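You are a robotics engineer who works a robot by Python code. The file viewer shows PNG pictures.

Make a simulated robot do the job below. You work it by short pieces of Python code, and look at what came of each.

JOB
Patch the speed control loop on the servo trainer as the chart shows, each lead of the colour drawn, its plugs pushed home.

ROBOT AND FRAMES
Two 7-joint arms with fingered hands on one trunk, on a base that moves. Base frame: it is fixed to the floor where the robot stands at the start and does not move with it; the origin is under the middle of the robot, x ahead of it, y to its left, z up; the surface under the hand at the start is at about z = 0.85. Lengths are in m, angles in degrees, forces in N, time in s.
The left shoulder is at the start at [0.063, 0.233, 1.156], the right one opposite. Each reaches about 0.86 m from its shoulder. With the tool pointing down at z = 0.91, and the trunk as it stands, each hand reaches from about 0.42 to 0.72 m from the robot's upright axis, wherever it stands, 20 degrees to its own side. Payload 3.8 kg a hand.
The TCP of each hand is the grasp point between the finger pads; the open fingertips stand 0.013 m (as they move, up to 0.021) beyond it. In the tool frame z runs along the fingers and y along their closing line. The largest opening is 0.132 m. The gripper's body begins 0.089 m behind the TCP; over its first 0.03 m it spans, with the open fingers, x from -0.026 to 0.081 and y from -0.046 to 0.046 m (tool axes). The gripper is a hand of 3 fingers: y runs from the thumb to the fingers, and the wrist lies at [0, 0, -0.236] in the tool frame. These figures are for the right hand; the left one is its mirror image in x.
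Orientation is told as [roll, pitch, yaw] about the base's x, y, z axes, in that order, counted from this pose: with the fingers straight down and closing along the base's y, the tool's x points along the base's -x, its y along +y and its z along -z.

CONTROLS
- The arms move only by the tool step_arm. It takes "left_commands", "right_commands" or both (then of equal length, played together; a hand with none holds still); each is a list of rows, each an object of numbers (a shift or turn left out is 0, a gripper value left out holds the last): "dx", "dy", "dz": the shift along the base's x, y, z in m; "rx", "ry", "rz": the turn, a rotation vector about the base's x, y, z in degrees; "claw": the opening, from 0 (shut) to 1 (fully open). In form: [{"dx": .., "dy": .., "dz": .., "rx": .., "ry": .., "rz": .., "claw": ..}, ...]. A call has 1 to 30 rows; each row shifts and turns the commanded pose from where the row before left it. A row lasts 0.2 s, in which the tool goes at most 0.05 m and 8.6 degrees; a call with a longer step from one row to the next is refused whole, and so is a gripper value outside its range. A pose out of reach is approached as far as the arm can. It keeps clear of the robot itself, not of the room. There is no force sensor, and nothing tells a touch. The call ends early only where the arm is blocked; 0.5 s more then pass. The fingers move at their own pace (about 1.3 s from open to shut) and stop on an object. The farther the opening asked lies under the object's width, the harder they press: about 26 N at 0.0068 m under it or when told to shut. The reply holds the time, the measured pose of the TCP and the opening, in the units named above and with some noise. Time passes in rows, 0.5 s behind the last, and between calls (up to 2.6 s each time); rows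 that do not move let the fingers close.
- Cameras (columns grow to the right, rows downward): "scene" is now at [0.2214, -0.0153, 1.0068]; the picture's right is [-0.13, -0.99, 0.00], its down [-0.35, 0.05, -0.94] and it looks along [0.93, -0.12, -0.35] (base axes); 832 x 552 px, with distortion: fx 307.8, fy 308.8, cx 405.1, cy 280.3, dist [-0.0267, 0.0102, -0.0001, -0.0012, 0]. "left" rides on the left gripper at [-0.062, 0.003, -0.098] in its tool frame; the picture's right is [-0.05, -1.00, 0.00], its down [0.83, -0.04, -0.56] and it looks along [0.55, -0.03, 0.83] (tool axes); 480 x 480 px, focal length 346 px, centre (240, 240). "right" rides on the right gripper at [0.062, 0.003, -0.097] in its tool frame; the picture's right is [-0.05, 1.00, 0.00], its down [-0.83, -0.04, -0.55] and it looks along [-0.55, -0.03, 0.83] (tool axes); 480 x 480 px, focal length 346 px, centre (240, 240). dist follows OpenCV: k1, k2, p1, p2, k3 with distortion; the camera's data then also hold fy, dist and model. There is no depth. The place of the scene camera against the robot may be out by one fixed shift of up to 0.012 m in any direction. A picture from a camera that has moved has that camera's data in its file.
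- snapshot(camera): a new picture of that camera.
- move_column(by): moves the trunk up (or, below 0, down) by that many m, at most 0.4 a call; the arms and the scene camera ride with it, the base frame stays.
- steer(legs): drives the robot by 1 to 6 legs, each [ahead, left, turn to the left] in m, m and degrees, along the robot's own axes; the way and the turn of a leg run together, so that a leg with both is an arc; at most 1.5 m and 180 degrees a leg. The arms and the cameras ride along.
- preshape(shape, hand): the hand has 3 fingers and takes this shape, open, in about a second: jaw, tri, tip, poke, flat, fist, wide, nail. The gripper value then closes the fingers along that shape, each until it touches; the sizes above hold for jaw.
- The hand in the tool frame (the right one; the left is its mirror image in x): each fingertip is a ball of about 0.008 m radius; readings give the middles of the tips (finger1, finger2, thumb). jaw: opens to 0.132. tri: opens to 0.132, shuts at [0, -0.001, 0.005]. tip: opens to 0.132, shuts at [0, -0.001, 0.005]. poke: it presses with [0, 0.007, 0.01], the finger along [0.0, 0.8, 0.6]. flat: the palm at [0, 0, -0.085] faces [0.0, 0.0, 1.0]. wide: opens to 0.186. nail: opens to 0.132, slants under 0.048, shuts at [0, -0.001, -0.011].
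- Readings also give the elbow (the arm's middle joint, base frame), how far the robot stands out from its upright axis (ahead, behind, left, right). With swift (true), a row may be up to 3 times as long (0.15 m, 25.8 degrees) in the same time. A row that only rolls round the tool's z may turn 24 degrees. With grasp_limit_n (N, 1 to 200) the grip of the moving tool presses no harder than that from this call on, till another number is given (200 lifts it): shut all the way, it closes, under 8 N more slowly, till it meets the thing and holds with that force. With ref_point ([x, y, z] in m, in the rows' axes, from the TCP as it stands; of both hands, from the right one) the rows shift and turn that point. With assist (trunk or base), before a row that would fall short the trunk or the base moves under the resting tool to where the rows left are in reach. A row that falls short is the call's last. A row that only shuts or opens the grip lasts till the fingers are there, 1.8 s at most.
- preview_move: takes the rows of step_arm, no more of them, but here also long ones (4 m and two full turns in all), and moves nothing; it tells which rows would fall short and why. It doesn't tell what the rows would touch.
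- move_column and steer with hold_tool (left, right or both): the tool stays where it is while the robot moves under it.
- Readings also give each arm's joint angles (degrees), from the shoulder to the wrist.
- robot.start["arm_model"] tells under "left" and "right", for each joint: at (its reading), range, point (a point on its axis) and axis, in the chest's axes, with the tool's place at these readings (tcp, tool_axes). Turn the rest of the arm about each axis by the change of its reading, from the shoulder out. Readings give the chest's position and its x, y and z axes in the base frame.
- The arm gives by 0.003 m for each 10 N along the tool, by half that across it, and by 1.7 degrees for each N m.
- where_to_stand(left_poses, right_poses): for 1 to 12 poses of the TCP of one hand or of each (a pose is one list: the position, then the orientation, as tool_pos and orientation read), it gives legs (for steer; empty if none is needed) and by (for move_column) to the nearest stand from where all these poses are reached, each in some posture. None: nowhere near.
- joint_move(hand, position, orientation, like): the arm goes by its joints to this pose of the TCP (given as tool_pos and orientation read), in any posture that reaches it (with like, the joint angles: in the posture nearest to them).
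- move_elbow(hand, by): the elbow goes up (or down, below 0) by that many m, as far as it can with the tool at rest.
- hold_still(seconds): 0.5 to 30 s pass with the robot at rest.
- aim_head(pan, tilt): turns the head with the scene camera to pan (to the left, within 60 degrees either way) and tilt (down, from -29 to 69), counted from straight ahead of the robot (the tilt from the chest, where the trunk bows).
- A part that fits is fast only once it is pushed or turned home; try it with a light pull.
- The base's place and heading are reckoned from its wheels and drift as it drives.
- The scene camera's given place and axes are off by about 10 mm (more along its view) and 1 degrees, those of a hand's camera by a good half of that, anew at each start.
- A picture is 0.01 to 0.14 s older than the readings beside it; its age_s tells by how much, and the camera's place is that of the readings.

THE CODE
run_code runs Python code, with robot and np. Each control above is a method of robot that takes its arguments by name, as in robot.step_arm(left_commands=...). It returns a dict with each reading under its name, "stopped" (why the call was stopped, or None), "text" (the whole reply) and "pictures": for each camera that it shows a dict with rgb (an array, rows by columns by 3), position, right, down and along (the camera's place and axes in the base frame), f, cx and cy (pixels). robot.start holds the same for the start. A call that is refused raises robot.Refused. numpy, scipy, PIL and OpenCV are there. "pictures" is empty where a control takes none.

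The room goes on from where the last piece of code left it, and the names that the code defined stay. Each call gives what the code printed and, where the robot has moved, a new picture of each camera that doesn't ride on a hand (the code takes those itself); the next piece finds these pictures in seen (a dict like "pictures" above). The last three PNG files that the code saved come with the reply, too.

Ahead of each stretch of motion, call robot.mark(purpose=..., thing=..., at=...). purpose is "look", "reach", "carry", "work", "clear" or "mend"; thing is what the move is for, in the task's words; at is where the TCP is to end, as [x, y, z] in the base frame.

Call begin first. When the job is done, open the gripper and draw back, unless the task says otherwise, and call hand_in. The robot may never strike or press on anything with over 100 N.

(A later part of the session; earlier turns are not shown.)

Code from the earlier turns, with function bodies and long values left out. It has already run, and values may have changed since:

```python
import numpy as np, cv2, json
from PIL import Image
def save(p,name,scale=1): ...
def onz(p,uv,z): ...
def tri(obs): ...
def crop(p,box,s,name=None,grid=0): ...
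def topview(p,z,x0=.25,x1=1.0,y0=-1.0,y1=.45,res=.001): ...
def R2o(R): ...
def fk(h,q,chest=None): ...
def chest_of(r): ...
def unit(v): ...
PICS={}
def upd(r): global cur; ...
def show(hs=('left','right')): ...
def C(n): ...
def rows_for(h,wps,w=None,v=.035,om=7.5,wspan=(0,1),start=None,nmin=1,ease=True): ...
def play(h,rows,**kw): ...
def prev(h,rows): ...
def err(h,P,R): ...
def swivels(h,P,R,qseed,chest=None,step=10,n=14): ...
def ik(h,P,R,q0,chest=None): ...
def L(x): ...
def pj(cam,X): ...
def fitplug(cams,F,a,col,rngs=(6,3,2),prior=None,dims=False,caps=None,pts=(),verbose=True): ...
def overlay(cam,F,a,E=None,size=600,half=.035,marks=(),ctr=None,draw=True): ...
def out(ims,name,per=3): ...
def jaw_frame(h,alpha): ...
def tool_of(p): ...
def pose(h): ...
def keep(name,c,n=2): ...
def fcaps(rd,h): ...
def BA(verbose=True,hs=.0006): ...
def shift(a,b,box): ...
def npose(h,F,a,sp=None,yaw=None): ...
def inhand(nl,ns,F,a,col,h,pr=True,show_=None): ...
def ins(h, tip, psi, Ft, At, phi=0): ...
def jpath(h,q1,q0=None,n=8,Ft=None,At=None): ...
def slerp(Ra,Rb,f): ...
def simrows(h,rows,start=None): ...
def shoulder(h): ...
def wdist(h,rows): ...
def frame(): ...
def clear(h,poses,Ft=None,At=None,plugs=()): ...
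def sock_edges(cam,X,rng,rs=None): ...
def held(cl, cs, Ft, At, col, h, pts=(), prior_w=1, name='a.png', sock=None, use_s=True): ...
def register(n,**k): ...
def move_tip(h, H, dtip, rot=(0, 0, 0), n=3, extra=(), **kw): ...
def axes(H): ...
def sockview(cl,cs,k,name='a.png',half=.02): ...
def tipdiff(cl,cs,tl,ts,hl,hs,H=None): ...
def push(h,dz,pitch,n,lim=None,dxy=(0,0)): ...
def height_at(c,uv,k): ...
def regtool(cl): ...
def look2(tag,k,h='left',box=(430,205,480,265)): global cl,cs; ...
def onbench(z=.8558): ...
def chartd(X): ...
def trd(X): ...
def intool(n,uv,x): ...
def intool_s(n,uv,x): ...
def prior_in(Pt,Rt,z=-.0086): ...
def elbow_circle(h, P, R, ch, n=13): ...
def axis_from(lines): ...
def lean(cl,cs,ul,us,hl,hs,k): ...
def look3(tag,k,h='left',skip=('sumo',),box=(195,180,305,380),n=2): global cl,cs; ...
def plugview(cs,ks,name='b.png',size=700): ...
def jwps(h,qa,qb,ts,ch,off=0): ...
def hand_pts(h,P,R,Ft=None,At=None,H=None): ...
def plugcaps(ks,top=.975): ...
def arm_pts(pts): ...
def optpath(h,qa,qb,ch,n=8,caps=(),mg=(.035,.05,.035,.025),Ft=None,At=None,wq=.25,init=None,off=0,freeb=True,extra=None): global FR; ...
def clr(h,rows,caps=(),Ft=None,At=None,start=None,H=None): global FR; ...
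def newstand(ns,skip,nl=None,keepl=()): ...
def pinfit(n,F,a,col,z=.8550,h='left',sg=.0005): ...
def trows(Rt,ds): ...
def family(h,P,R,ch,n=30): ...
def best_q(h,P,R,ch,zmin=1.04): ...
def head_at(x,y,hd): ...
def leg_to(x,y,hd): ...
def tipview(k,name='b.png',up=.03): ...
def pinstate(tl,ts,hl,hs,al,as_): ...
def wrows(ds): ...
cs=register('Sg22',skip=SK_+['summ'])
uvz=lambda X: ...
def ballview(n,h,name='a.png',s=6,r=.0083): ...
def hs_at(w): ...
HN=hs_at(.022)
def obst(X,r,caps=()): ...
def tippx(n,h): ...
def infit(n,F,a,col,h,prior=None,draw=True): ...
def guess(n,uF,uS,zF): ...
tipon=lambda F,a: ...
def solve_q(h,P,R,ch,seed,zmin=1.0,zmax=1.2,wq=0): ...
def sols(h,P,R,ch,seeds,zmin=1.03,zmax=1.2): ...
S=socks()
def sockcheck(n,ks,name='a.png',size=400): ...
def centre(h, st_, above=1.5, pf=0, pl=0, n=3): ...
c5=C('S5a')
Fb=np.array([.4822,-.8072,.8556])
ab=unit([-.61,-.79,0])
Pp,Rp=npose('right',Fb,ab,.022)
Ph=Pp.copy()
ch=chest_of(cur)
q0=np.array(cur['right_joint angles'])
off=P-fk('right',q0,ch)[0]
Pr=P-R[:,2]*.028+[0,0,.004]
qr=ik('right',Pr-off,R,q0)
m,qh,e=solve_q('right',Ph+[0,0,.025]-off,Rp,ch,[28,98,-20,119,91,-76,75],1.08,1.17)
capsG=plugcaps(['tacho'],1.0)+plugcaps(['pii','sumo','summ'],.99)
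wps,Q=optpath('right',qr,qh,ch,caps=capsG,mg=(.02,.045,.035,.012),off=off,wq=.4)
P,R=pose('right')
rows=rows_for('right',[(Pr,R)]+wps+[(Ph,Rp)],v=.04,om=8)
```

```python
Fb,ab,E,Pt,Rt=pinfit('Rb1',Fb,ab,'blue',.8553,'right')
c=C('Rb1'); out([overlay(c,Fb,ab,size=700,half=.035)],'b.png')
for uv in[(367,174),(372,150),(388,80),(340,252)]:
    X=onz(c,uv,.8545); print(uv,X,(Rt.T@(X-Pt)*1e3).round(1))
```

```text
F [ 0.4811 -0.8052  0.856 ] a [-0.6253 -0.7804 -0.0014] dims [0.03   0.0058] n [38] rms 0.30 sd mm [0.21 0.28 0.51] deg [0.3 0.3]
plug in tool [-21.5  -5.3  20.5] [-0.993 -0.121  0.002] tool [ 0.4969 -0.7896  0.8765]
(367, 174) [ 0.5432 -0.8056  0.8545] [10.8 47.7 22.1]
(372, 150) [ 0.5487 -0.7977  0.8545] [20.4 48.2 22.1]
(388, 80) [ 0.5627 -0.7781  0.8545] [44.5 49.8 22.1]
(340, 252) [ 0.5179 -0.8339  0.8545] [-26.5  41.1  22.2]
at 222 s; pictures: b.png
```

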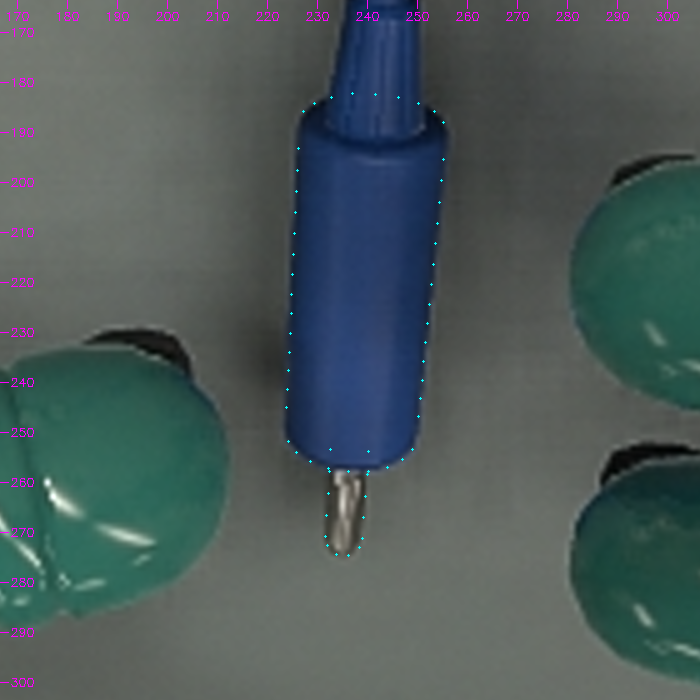

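```python
robot.mark(purpose='reach',thing="blue lead's first plug",at=L(Pt+Rt@[0,-.004,.028]))
rows=trows(Rt,[(0,-3,10),(0,-1,9),(0,0,5.5),(0,0,2)]); rows[0]['claw']=.0185/.132
r=play('right',rows); show(['right'])
keep('Rb2','right',1); save(PICS['Rb2'],'a.png',2)
Fb,ab,E,Pt,Rt=pinfit('Rb2',Fb,ab,'blue',.8556,'right')
```

```text
t 223.5 stopped None base [0.0851, -0.4223, 6.9] chest [0.1045, -0.42, 1.138] head [-25.1, 27.0]
right [0.4931, -0.7888, 0.8497] [0.2, 0.0, -121.8] w 0.0181 q [77.8, 105.5, -79.6, 122.7, 91.9, -64.0, 75.2] elb [0.2733, -0.948, 1.2176] 
   tips [[0.0127, 0.017, -0.0096], [-0.0122, 0.0166, -0.0109], [0.0005, -0.0182, -0.012]]
F [ 0.4823 -0.8049  0.8557] a [-0.6272 -0.7789 -0.0053] dims [0.03   0.0058] n [38] rms 0.32 sd mm [0.18 0.26 0.34] deg [0.3 0.5]
plug in tool [-21.7  -1.6  -7.4] [-0.992 -0.124  0.005] tool [ 0.4951 -0.7872  0.8483]
at 224 s; pictures: scene, a.png
```

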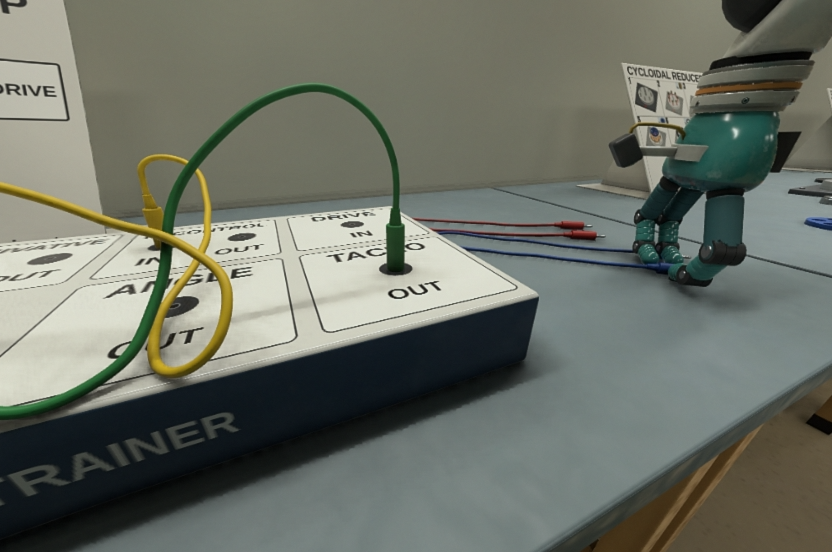

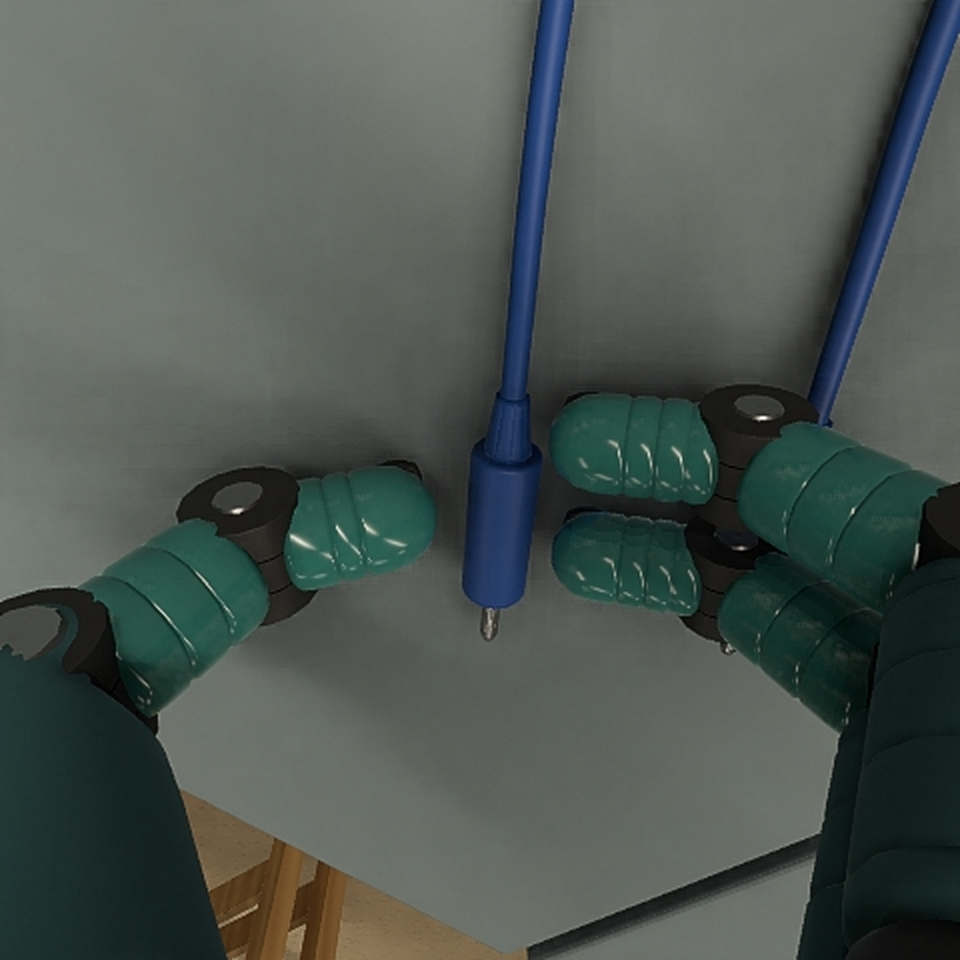

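```python
r=play('right',trows(Rt,[(0,.5,3.0)])); show(['right'])
r=play('right',[dict(claw=0)],grasp_limit_n=5); show(['right'])
robot.mark(purpose='carry',thing="blue lead's first plug",at=L(Pt+[0,0,.016]))
r=play('right',[dict(dz=.008),dict(dz=.008)]); show(['right'])
keep('Rb3','right',1); crop(C('Rb3'),(195,185,305,340),6,'a.png',10);
```

```text
t 224.1 stopped None base [0.0851, -0.4223, 6.9] chest [0.1043, -0.4199, 1.1381] head [-25.1, 27.0]
right [0.4918, -0.7893, 0.8474] [0.3, 0.0, -121.8] w 0.0183 q [77.5, 105.5, -79.7, 122.6, 91.6, -63.6, 75.3] elb [0.2769, -0.9461, 1.2129] 
   tips [[0.012, 0.0171, -0.0113], [-0.0122, 0.0166, -0.0109], [0.0005, -0.0182, -0.012]]
t 224.8 stopped None base [0.0851, -0.4223, 6.9] chest [0.1043, -0.4199, 1.1381] head [-25.1, 27.0]
right [0.4921, -0.7889, 0.8476] [0.3, 0.0, -121.8] w 0.0086 q [77.5, 105.4, -79.7, 122.6, 91.6, -63.6, 75.3] elb [0.2769, -0.9461, 1.2129] 
   tips [[0.0128, 0.012, -0.0109], [-0.0113, 0.0108, -0.0105], [0.0002, -0.0138, -0.012]]
t 225.7 stopped None base [0.0851, -0.4223, 6.9] chest [0.1045, -0.42, 1.138] head [-25.1, 27.0]
right [0.4931, -0.7876, 0.8609] [0.2, 0.0, -121.8] w 0.0073 q [78.5, 106.7, -78.5, 123.1, 93.4, -65.4, 74.6] elb [0.2727, -0.9479, 1.2206] 
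   tips [[0.0122, 0.0111, -0.0111], [-0.0123, 0.0099, -0.0107], [0.0002, -0.0138, -0.012]]
at 226 s; pictures: scene, a.png
```

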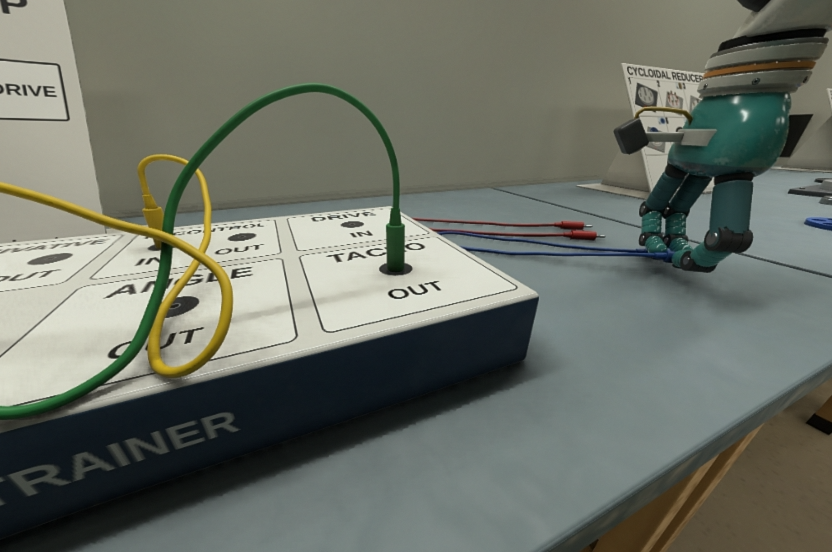

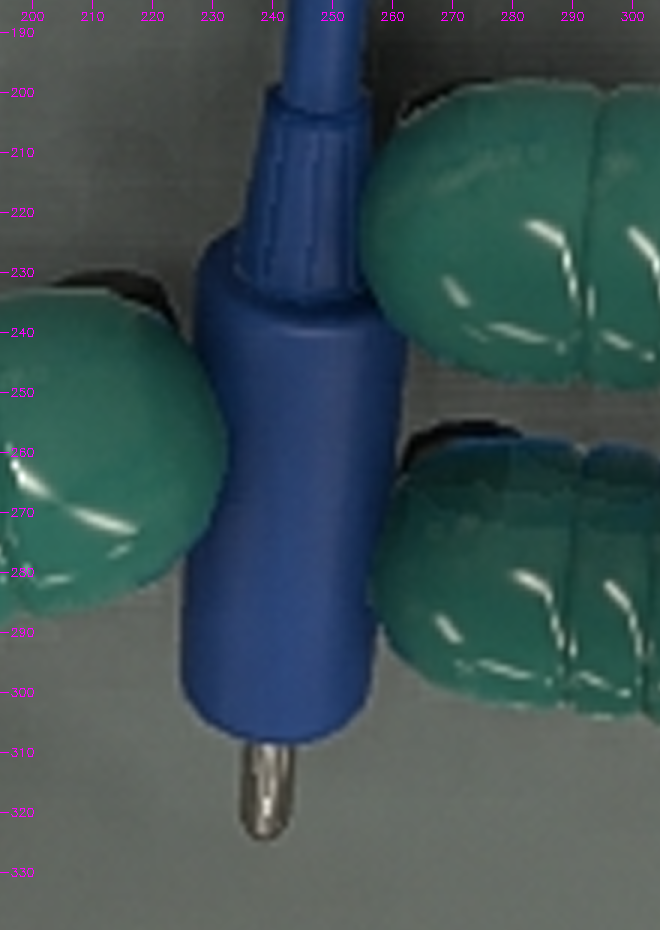

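```python
def gripfit(n,h,col,uT,z=-.007):
    c=C(n); Pt,Rt=tool_of(PICS[n]); sg=1 if h=='left' else -1
    F0=Pt+Rt@np.array([sg*.0232,-.0035,z]); a0=Rt@unit([sg*.993,-.116,0])
    F,a,E=fitplug([c],F0,a0,col,caps=[fcaps(PICS[n]['rd'],h)],rngs=(4,3,2),pts=[(c,.012,np.array(uT),.6)],prior=lambda F,a:np.array([((Rt.T@(F-a*.023-Pt))[2]-z)/.001,(Rt.T@a)[2]/.04]),verbose=False)
    print('grip F',(Rt.T@(F-Pt)*1e3).round(1),'a',(Rt.T@a).round(3)); return Rt.T@(F-Pt),Rt.T@a,overlay(c,F,a,size=600,half=.03)
FtR,AtR,im=gripfit('Rb3','right','blue',(239,320.3))
keep('S5b','scene',2); keep('L5b','left',2)
out([crop(C('L5b'),(100,0,400,300),3,None,20)[:600,:900],im],'a.png'); crop(C('S5b'),(100,60,420,400),3,'b.png',20);
```

```text
grip F [-21.8  -3.8  -9.5] a [-0.993 -0.117  0.004]
at 226 s; pictures: a.png, b.png
```

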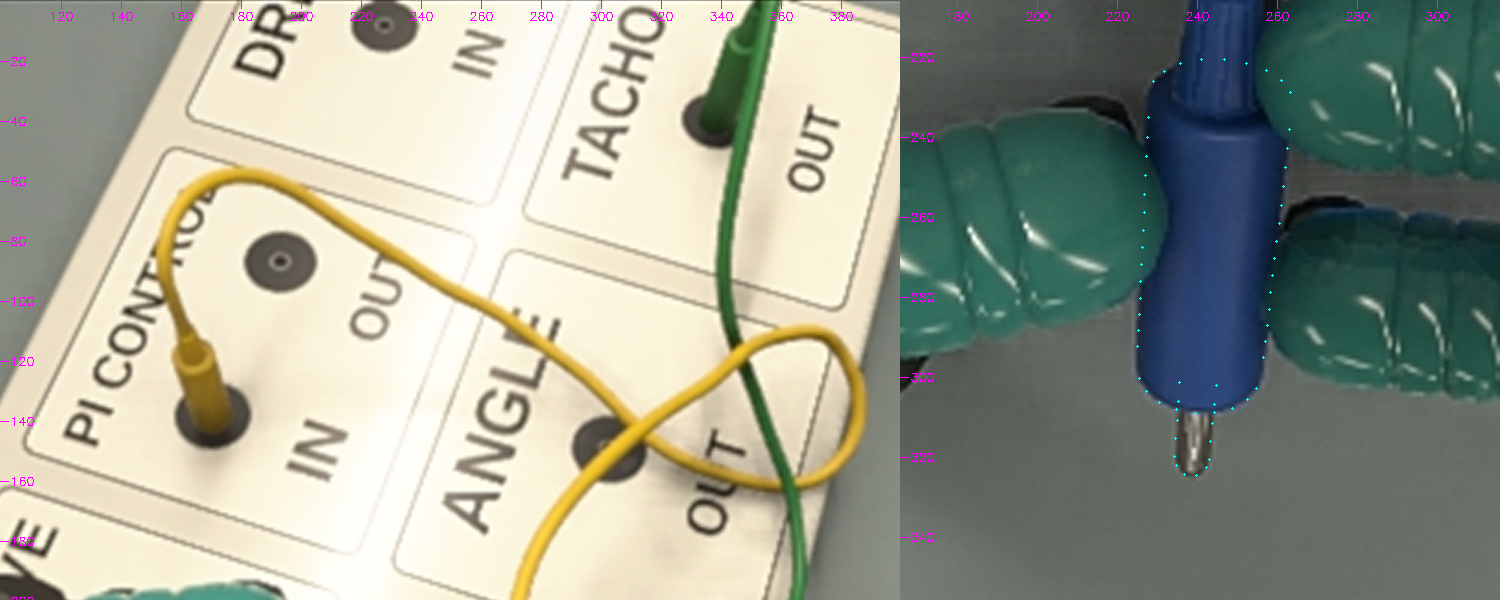

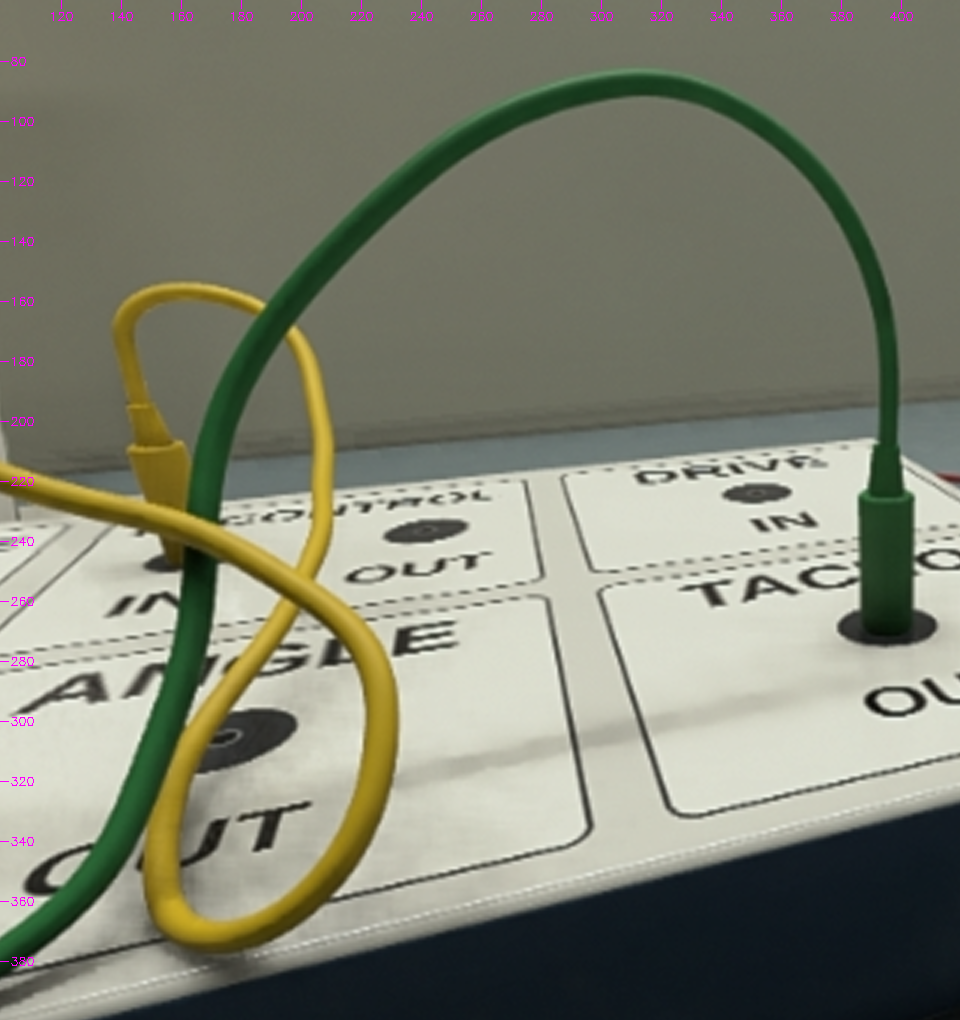

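```python
def poly3(ca,pa,cb,pb):
    pb=np.array(pb,float); t=np.linspace(0,len(pb)-1,200); D=np.c_[np.interp(t,range(len(pb)),pb[:,0]),np.interp(t,range(len(pb)),pb[:,1])]; o=[]
    for i,u in enumerate(pa):
        best=None
        for j,v in enumerate(D):
            X,e=tri([(ca,u),(cb,v)]); k=np.linalg.norm(e)+3*abs(j/199-i/(len(pa)-1))
            if best is None or k<best[0]: best=(k,X)
        o.append(best[1]); print(best[1].round(3),round(best[0],1))
    return np.array(o)
YA=poly3(C('S5b'),[(146,195),(141,168),(150,158),(163,156),(185,161),(201,177),(206,200),(207,225),(204,248),(196,265),(180,283)],C('L5b'),[(163,110),(155,88),(156,72),(166,61),(180,57),(195,62),(220,78),(245,95),(270,108),(290,123),(305,138)])
print(S['pio'])
```

```text
[ 0.579 -0.328  0.939] 1.3
[ 0.581 -0.33   0.957] 0.3
[ 0.583 -0.336  0.963] 0.2
[ 0.584 -0.344  0.964] 0.3
[ 0.58  -0.359  0.961] 0.1
[ 0.568 -0.37   0.951] 0.1
[ 0.549 -0.374  0.938] 0.3
[ 0.526 -0.377  0.926] 0.1
[ 0.503 -0.379  0.918] 0.4
[ 0.487 -0.377  0.914] 0.3
[ 0.473 -0.373  0.91 ] 0.2
[ 0.5859 -0.3835  0.8985]
at 226 s; pictures: none, as the robot has not moved
```

```python
FtR=np.array([-.0225,-.0038,-.008]); AtR=unit([-.993,-.117,0])
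capsY=[(YA[i],YA[i+1],.002) for i in range(len(YA)-1)]
capsG=plugcaps(['tacho'],1.0)+plugcaps(['pii'],.94)+[(np.array([.483,-.49,1.0]),np.array([.455,-.42,1.01]),.004)]
P,R=pose('right'); ch=chest_of(cur); q0=np.array(cur['right_joint angles']); off=P-fk('right',q0,ch)[0]; print(off)
Pf,Rf=ins('right',S['pio']+[0,-.003,.018],97,FtR,AtR,1.5)
Pu=Pf-Rf[:,2]*.035+[0.004,0,.012]
m,qu,e=solve_q('right',Pu-off,Rf,ch,[82,64,-86,99,25,35,132],1.10,1.16); print(m,qu.round(),e)
P1=P+[.004,.006,.025]; q1=ik('right',P1-off,R,q0)
wps,Q=optpath('right',q1,qu,ch,caps=capsG+capsY,Ft=FtR,At=AtR,mg=(.028,.04,.035,.025),off=off,wq=.4)
for p,r in wps: print(p.round(3),'pin',(r@AtR).round(2),'fingers',r[:,2].round(2))
rows=rows_for('right',[(P1,R)]+wps+[(Pf,Rf)],v=.03,om=7)
clr('right',rows,capsG+capsY,FtR,AtR,H=hs_at(.006)); prev('right',rows)
```

```text
[-0.0004  0.0016  0.0007]
40.0 [ 91.  65. -98.  91.  27.  52. 132.] [ 0.4466 -0.8291  1.1307]
[ 88. 107. -83. 125.  96. -57.  75.] [ 0.526 -0.732  0.892] elb [ 0.28 -0.95  1.23]
[ 94. 105. -90. 126.  95. -44.  77.] [ 0.554 -0.683  0.899] elb [ 0.29 -0.94  1.22]
[ 99. 102. -98. 126.  90. -29.  80.] [ 0.58  -0.634  0.906] elb [ 0.3  -0.94  1.22]
[ 102.   98. -106.  127.   78.  -12.   89.] [ 0.594 -0.588  0.917] elb [ 0.32 -0.93  1.22]
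[ 105.   96. -112.  126.   61.    4.  102.] [ 0.594 -0.55   0.94 ] elb [ 0.33 -0.92  1.22]
[ 104.   88. -113.  119.   48.   20.  115.] [ 0.594 -0.501  0.959] elb [ 0.37 -0.9   1.21]
[ 100.   77. -110.  106.   39.   37.  122.] [ 0.594 -0.456  0.962] elb [ 0.41 -0.87  1.18]
[  95.   65. -105.   91.   33.   54.  128.] [ 0.594 -0.412  0.966] elb [ 0.45 -0.82  1.14]
[ 0.526 -0.732  0.892] pin [-0.59 -0.78 -0.21] fingers [ 0.14  0.15 -0.98]
[ 0.554 -0.683  0.899] pin [-0.53 -0.74 -0.4 ] fingers [ 0.26  0.31 -0.91]
[ 0.58  -0.634  0.906] pin [-0.44 -0.68 -0.59] fingers [ 0.37  0.46 -0.81]
[ 0.594 -0.588  0.917] pin [-0.32 -0.58 -0.75] fingers [ 0.45  0.61 -0.66]
[ 0.594 -0.55   0.94 ] pin [-0.18 -0.45 -0.87] fingers [ 0.44  0.75 -0.49]
[ 0.594 -0.501  0.959] pin [-0.08 -0.31 -0.95] fingers [ 0.3   0.9  -0.32]
[ 0.594 -0.456  0.962] pin [-0.02 -0.17 -0.98] fingers [ 0.1   0.98 -0.17]
[ 0.594 -0.412  0.966] pin [ 0.   -0.03 -1.  ] fingers [-0.12  0.99 -0.03]
clear trainer/bench/chart/plugs
 [[178 173 153 134 116  96  75  54  37  30  29  21  27  28  28  28  30  30  22  17]
 [ 32  40  40  40  40  40  40  41  43  50  61  70  76  77  77  77  78  78  70  66]
 [505 496 479 464 449 430 404 381 359 345 331 313 295 277 258 239 218 194 174 166]
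 [214 204 188 175 163 144 125 107  90  76  63  51  40  35  34  36  42  46  23  13]]
20 rows: every row is in reach
right fingertips at the last pose, as now bent (base frame): [[0.597, -0.388, 0.967], [0.599, -0.388, 0.943], [0.574, -0.392, 0.952]]
at 226 s; pictures: scene
```

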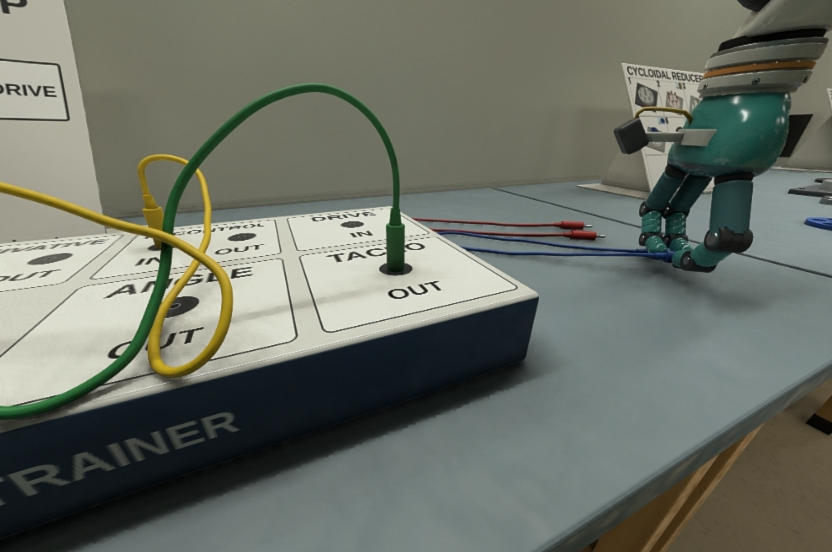

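```python
P1=P+[.012,.016,.045]; q1=ik('right',P1-off,R,q0)
ex=lambda p,r,pts:[max(0,min(.975,.906+(p[1]+.772)*.55)-p[2])*300]
wps,Q=optpath('right',q1,qu,ch,caps=capsG+capsY,Ft=FtR,At=AtR,mg=(.028,.04,.035,.03),off=off,wq=.4,extra=ex)
rows=rows_for('right',[(P1,R)]+wps+[(Pf,Rf)],v=.03,om=7)
clr('right',rows,capsG+capsY,FtR,AtR,H=hs_at(.006)); prev('right',rows)
print([p.round(2).tolist() for p,r in simrows('right',rows)])
```

```text
[ 90. 108. -77. 125. 101. -62.  76.] [ 0.535 -0.722  0.934] elb [ 0.27 -0.95  1.23]
[ 96. 107. -81. 126. 102. -50.  76.] [ 0.565 -0.672  0.961] elb [ 0.27 -0.95  1.23]
[100. 103. -87. 126.  99. -36.  79.] [ 0.593 -0.614  0.975] elb [ 0.3  -0.94  1.23]
[102.  98. -95. 127.  87. -17.  88.] [ 0.61  -0.559  0.975] elb [ 0.32 -0.93  1.22]
[ 102.   93. -102.  126.   66.    1.  103.] [ 0.604 -0.515  0.975] elb [ 0.34 -0.92  1.21]
[ 101.   86. -106.  118.   50.   19.  115.] [ 0.602 -0.478  0.975] elb [ 0.38 -0.9   1.2 ]
[  99.   76. -107.  106.   39.   37.  123.] [ 0.598 -0.445  0.975] elb [ 0.42 -0.87  1.18]
[  95.   65. -104.   91.   32.   54.  129.] [ 0.594 -0.412  0.966] elb [ 0.45 -0.82  1.14]
clear trainer/bench/chart/plugs
 [[178 179 169 155 142 130 117 105  90  76  58  48  45  44  42  41  40  36  29  21  17]
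 [ 32  57  70  78  88  97 103 107 105 102  99  96  94  92  91  90  89  85  78  70  66]
 [504 496 488 476 466 456 433 409 382 354 331 312 295 279 265 249 234 216 195 175 166]
 [214 205 196 186 174 156 137 118 100  83  66  52  42  37  36  36  39  44  46  23  13]]
21 rows: every row is in reach
right fingertips at the last pose, as now bent (base frame): [[0.597, -0.388, 0.967], [0.599, -0.388, 0.943], [0.574, -0.392, 0.952]]
[[0.5, -0.78, 0.88], [0.5, -0.77, 0.9], [0.52, -0.75, 0.92], [0.53, -0.73, 0.93], [0.54, -0.71, 0.94], [0.56, -0.68, 0.96], [0.57, -0.66, 0.97], [0.59, -0.63, 0.97], [0.6, -0.6, 0.97], [0.61, -0.58, 0.97], [0.61, -0.55, 0.97], [0.61, -0.53, 0.97], [0.6, -0.51, 0.97], [0.6, -0.49, 0.97], [0.6, -0.47, 0.97], [0.6, -0.46, 0.97], [0.6, -0.44, 0.97], [0.6, -0.43, 0.97], [0.59, -0.41, 0.96], [0.59, -0.39, 0.96], [0.59, -0.38, 0.95]]
at 226 s; pictures: scene
```

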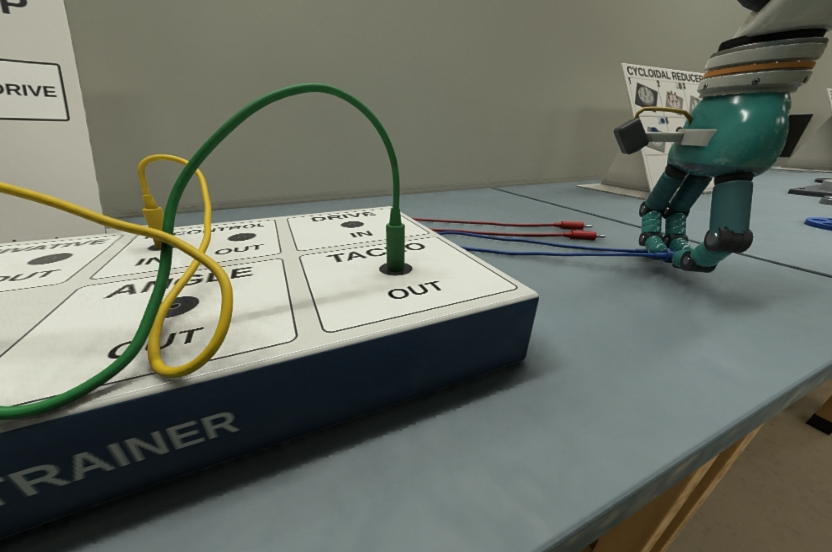

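```python
robot.mark(purpose='carry',thing="blue lead's first plug to PI CONTROL OUT",at=L(Pf))
r=play('right',[dict(claw=0)]+rows[:13],grasp_limit_n=10); show(['right'])
keep('Rb4','right',1); save(PICS['Rb4'],'a.png',2)
```

```text
t 229.1 stopped None base [0.0851, -0.4223, 6.9] chest [0.1028, -0.4197, 1.1396] head [-25.1, 27.0]
right [0.6038, -0.5073, 0.9746] [18.5, 64.7, -96.5] w 0.0058 q [69.1, 90.0, -64.8, 124.0, 109.0, -7.8, 55.8] elb [0.3374, -0.9309, 1.1582] 
   tips [[0.0118, 0.0106, -0.0107], [-0.0123, 0.0099, -0.0107], [-0.0003, -0.0129, -0.0126]]
at 229 s; pictures: scene, a.png
```

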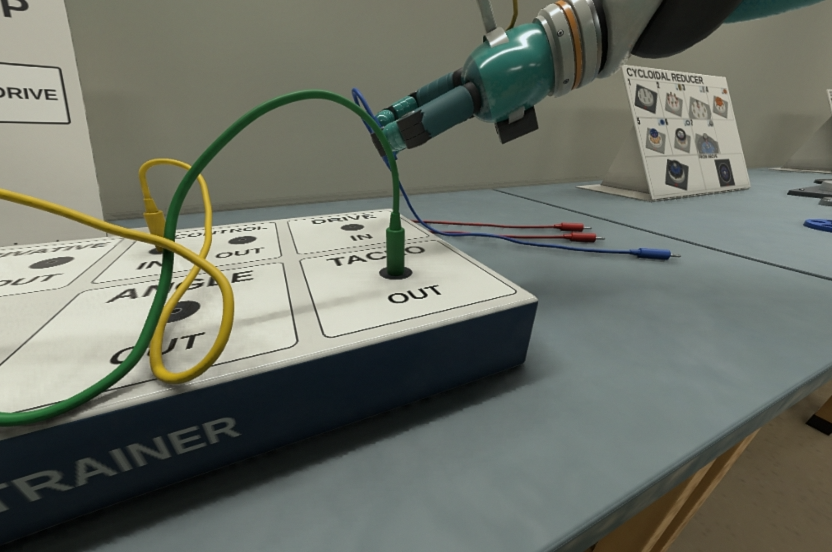

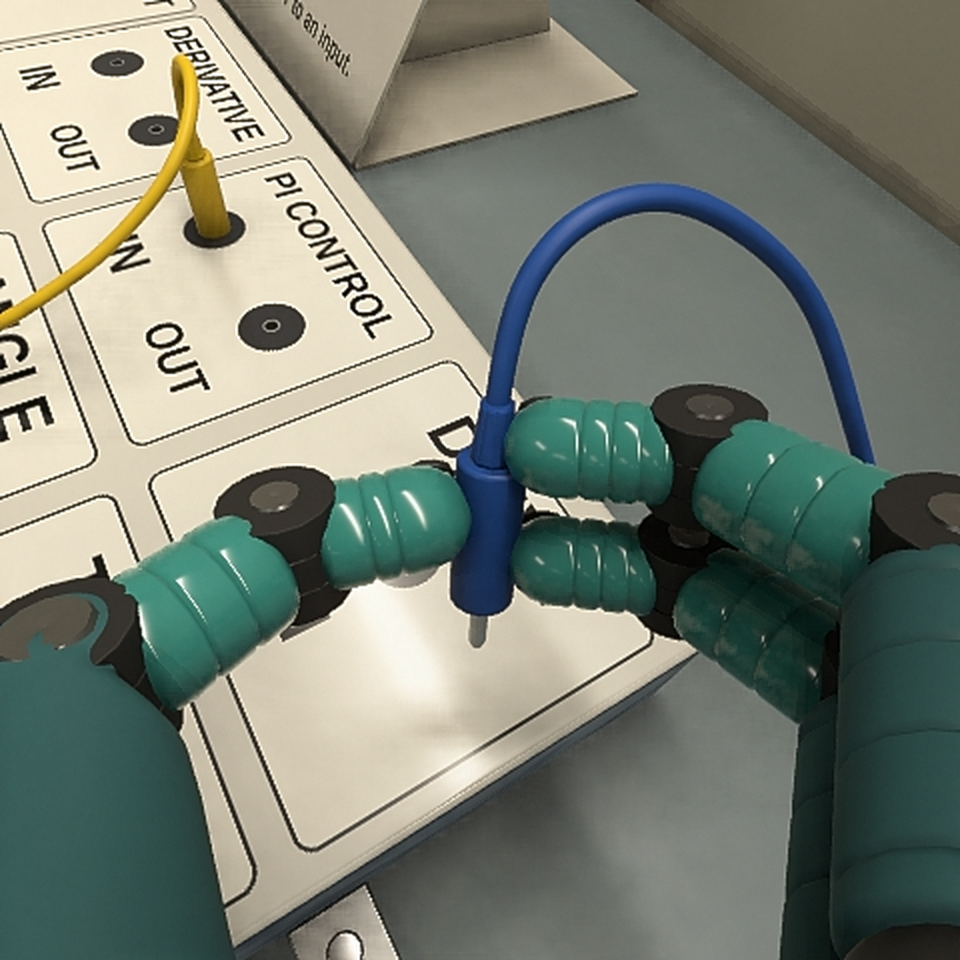

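```python
prev('right',rows[13:])
P,R=pose('right'); ch=chest_of(cur); q0=np.array(cur['right_joint angles']); off=P-fk('right',q0,ch)[0]
m,qu,e=solve_q('right',Pu-off,Rf,ch,[82,64,-86,99,25,35,132],1.08,1.12); print(m,qu.round(),e)
wps2,Q=optpath('right',q0,qu,ch,n=5,caps=capsG+capsY,Ft=FtR,At=AtR,mg=(.028,.04,.035,.025),off=off,wq=.6)
rows2=rows_for('right',wps2+[(Pf,Rf)],v=.03,om=6)
clr('right',rows2,capsG+capsY,FtR,AtR,H=hs_at(.006)); prev('right',rows2)
```

```text
8 rows: every row is in reach
right fingertips at the last pose, as now bent (base frame): [[0.596, -0.388, 0.967], [0.599, -0.388, 0.943], [0.575, -0.392, 0.952]]
38.73553032239539 [ 89.  65. -96.  90.  25.  52. 133.] [ 0.4437 -0.8299  1.1257]
[ 75.  86. -76. 124.  90.   3.  72.] [ 0.601 -0.478  0.97 ] elb [ 0.36 -0.92  1.15]
[ 81.  82. -87. 120.  71.  14.  88.] [ 0.597 -0.455  0.966] elb [ 0.38 -0.9   1.15]
[ 87.  77. -95. 113.  55.  26. 104.] [ 0.595 -0.437  0.963] elb [ 0.4  -0.88  1.15]
[  91.   71. -101.  103.   41.   39.  117.] [ 0.594 -0.424  0.963] elb [ 0.43 -0.85  1.15]
[  94.   64. -104.   90.   32.   54.  129.] [ 0.594 -0.412  0.966] elb [ 0.45 -0.82  1.14]
clear trainer/bench/chart/plugs
 [[ 42  36  32  29  28  28  28  30  28  21  17]
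 [ 91  85  81  78  77  77  77  78  77  69  66]
 [280 261 246 234 226 219 212 205 192 174 166]
 [ 35  30  31  33  36  39  43  47  43  22  13]]
11 rows: every row is in reach
right fingertips at the last pose, as now bent (base frame): [[0.596, -0.388, 0.966], [0.598, -0.389, 0.942], [0.574, -0.392, 0.951]]
at 229 s; pictures: scene
```

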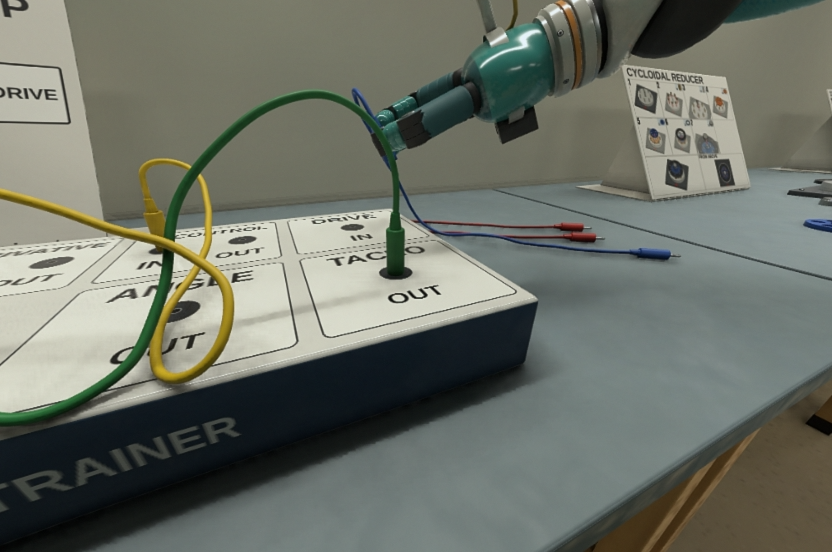

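```python
r=play('right',rows2); show(['right']); err('right',Pf,Rf)
OCC=('sumo','summ','pii','angle','tacho')
look3('p1','pio','right',skip=OCC,box=(195,200,305,400))
tipview('pio')
```

```text
t 231.8 stopped None base [0.0851, -0.4223, 6.9] chest [0.1031, -0.4194, 1.1385] head [-25.1, 27.0]
right [0.5866, -0.3804, 0.9533] [75.7, 83.1, -7.1] w 0.0057 q [50.2, 42.2, -28.7, 90.0, 132.8, -55.2, 4.6] elb [0.3832, -0.7984, 0.937] 
   tips [[0.0118, 0.0106, -0.0107], [-0.0123, 0.0099, -0.0107], [-0.0003, -0.0129, -0.0126]]
err mm [ 0.2 -2.2  0.6] deg [-0.34 -0.06  0.01]
tool [ 0.5878 -0.3782  0.9527] pitch 1.85 roll 6.72
hole px [233.  341.1] [241.4 236.3] home shoulder px [233.  201.1]
hole px [233.  341.1]
hole px [241.4 236.3]
at 232 s; pictures: scene, a.png, b.png
```

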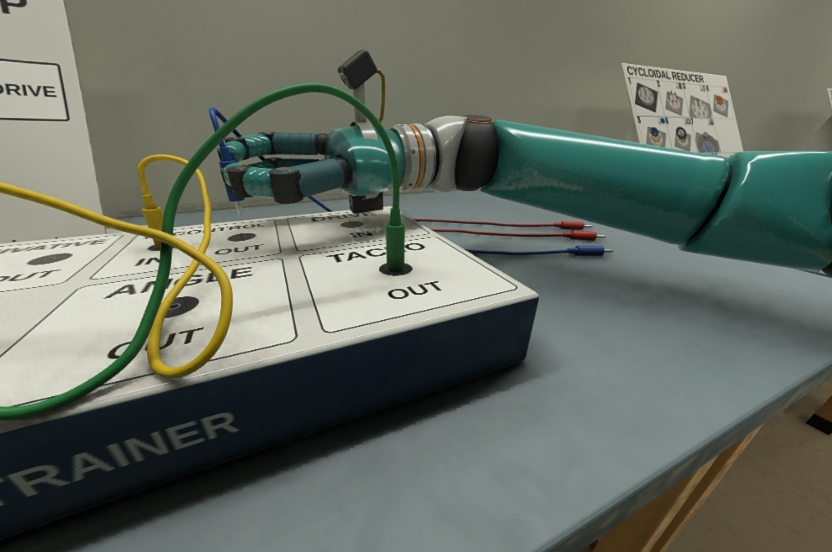

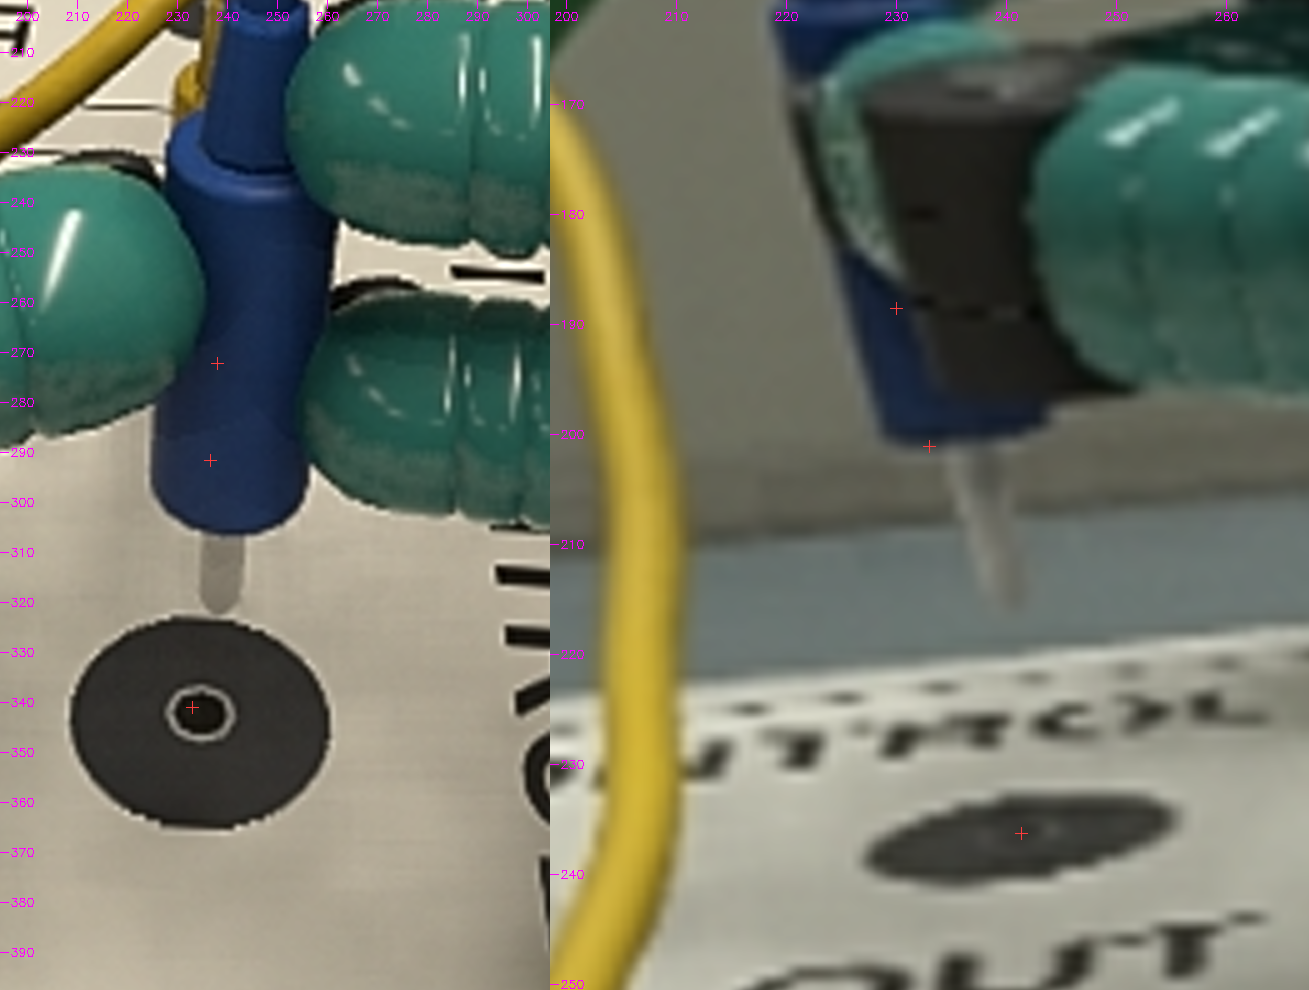

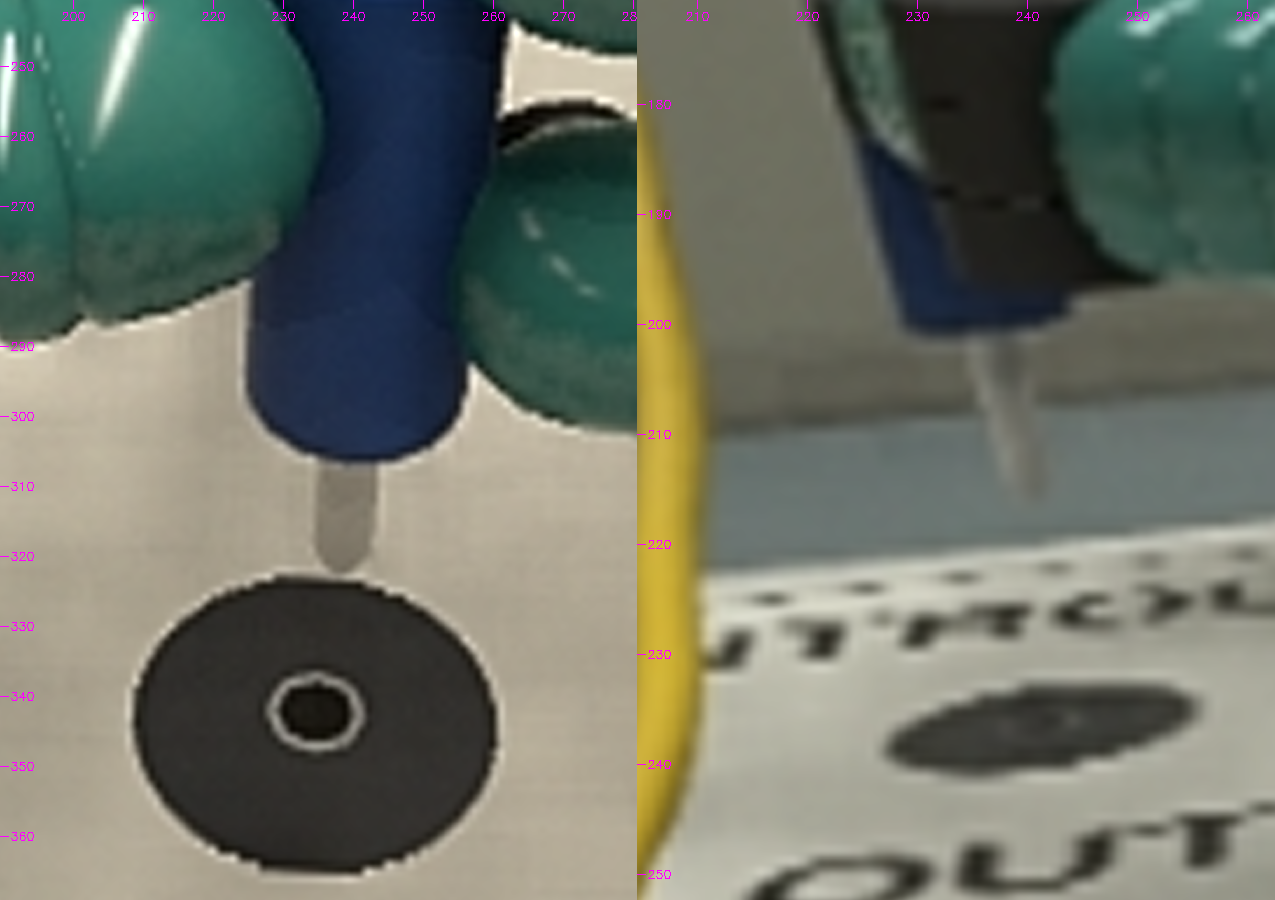

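```python
st_=pinstate((239,318),(240.1,213.6),(234.6,342.2),(241.5,236.2),(245.3,231),(226.5,164)); fw,sd=st_['fw'],st_['sd']
print(HN.round(3)[-10:])
im=crop(cs,(290,120,450,240),7,None,10)
for z in(-.12,-.14,-.16):
  for x in(-.02,-.03,-.04,-.05):
    for y in (-.015,):
        u=pj(cs,st_['P']+st_['R']@[x,y,z])[0]; cv2.circle(im,(int((u[0]-290+.5)*7),int((u[1]-120+.5)*7)),2,(255,255,0),-1)
Image.fromarray(im).save('a.png')
P,R=pose('right'); swivels('right',fk('right',cur['right_joint angles'],chest_of(cur))[0],R,cur['right_joint angles'],n=5)
```

```text
tip-hole mm [ 1.2  -2.82 17.43] res [ 0.  -0.2  0.1  0.1] hole vs model [ 586.7 -383.5  898.5]
tip: fwd -2.95 left -0.85 up 17.43 mm | pin points fwd -2.1 left -0.4 deg | hand pitch 1.9 roll 6.7
in tool: tip [-34.9  -5.1  -7. ] a [-0.994 -0.111 -0.005] axis at x=0 [ 0.  -1.2 -6.8] F dist 23.1
[[ 0.002 -0.03  -0.016  0.01 ]
 [ 0.002 -0.046 -0.066  0.012]
 [ 0.    -0.019 -0.013  0.008]
 [ 0.    -0.016 -0.006  0.003]
 [ 0.     0.02  -0.112  0.027]
 [ 0.    -0.02  -0.112  0.027]
 [ 0.     0.    -0.165  0.031]
 [ 0.     0.    -0.2    0.033]
 [ 0.     0.    -0.236  0.038]
 [-0.066  0.    -0.105  0.018]]
   0 [ 63.  56. -54.  91. 163. -45. -16.] [ 0.413 -0.829  1.013] 0.0000
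   6 [ 60.  54. -49.  91. 157. -46. -12.] [ 0.407 -0.826  0.998] 0.0000
  13 [ 57.  51. -44.  91. 151. -48.  -7.] [ 0.401 -0.822  0.983] 0.0000
  19 [ 55.  49. -39.  90. 145. -50.  -3.] [ 0.394 -0.816  0.968] 0.0000
  25 [ 52.  46. -34.  90. 139. -52.   1.] [ 0.387 -0.808  0.952] 0.0000
  31 [ 50.  42. -29.  90. 133. -55.   5.] [ 0.38  -0.798  0.937] 0.0000
  37 [ 48.  39. -24.  90. 127. -58.   8.] [ 0.373 -0.786  0.921] 0.0000
  42 [ 47.  35. -19.  90. 121. -62.  11.] [ 0.366 -0.772  0.907] 0.0000
  48 [ 46.  30. -13.  90. 116. -66.  14.] [ 0.36  -0.755  0.894] 0.0000
  44 [ 45.  26.  -8.  90. 110. -71.  16.] [ 0.353 -0.736  0.882] 0.0000
  39 [ 44.  21.  -3.  90. 105. -76.  17.] [ 0.348 -0.715  0.872] 0.0000
at 232 s; pictures: a.png
```

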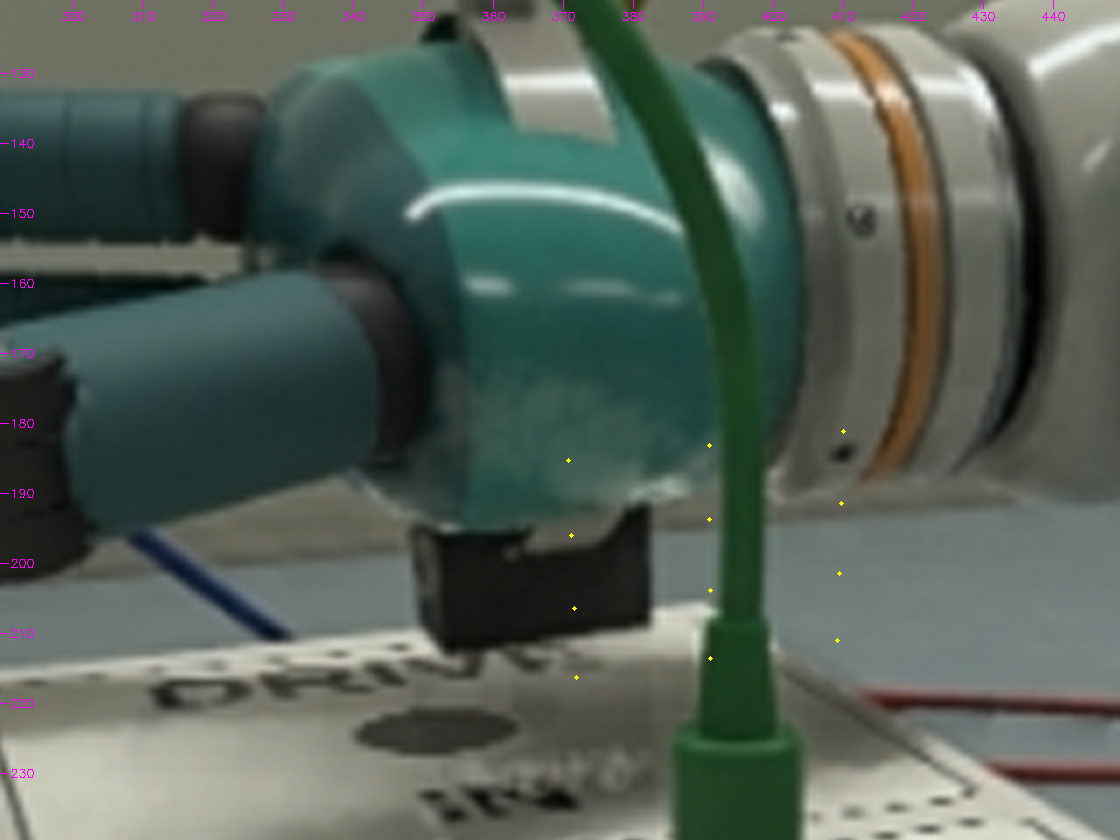

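```python
robot.mark(purpose='carry',thing="blue lead's first plug into PI CONTROL OUT",at=L(st_['P']-st_['d']))
r=upd(robot.move_elbow(hand='right',by=.04)); show(['right'])
centre('right',st_,2.0,-.8,0)
look3('p2','pio','right',skip=OCC,box=(195,200,305,400))
tipview('pio',up=.015)
```

```text
t 232.8 stopped None base [0.0851, -0.4223, 6.9] chest [0.103, -0.4194, 1.1386] head [-25.1, 27.0]
right [0.5867, -0.38, 0.9531] [75.5, 83.0, -7.5] w 0.0057 q [56.1, 50.0, -41.9, 90.3, 148.3, -48.6, -5.4] elb [0.3965, -0.8189, 0.9766] 
   tips [[0.0118, 0.0106, -0.0107], [-0.0123, 0.0099, -0.0107], [-0.0003, -0.0129, -0.0126]]
pin after [ 0.012 -0.05  -0.999]
t 233.9 stopped None base [0.0851, -0.4223, 6.9] chest [0.1028, -0.4201, 1.1389] head [-25.1, 27.0]
right [0.5849, -0.3767, 0.9376] [71.4, 83.2, -11.4] w 0.0057 q [54.0, 47.3, -39.9, 88.9, 144.4, -49.8, -4.4] elb [0.3934, -0.8139, 0.9614] 
   tips [[0.0118, 0.0106, -0.0107], [-0.0123, 0.0099, -0.0107], [-0.0003, -0.0129, -0.0126]]
tool [ 0.586  -0.375   0.9371] pitch 2.30 roll 6.55
hole px [238.4 323. ] [241.7 237.2] home shoulder px [233.3 202.1]
hole px [238.4 323. ]
hole px [241.7 237.2]
at 234 s; pictures: scene, a.png, b.png
```

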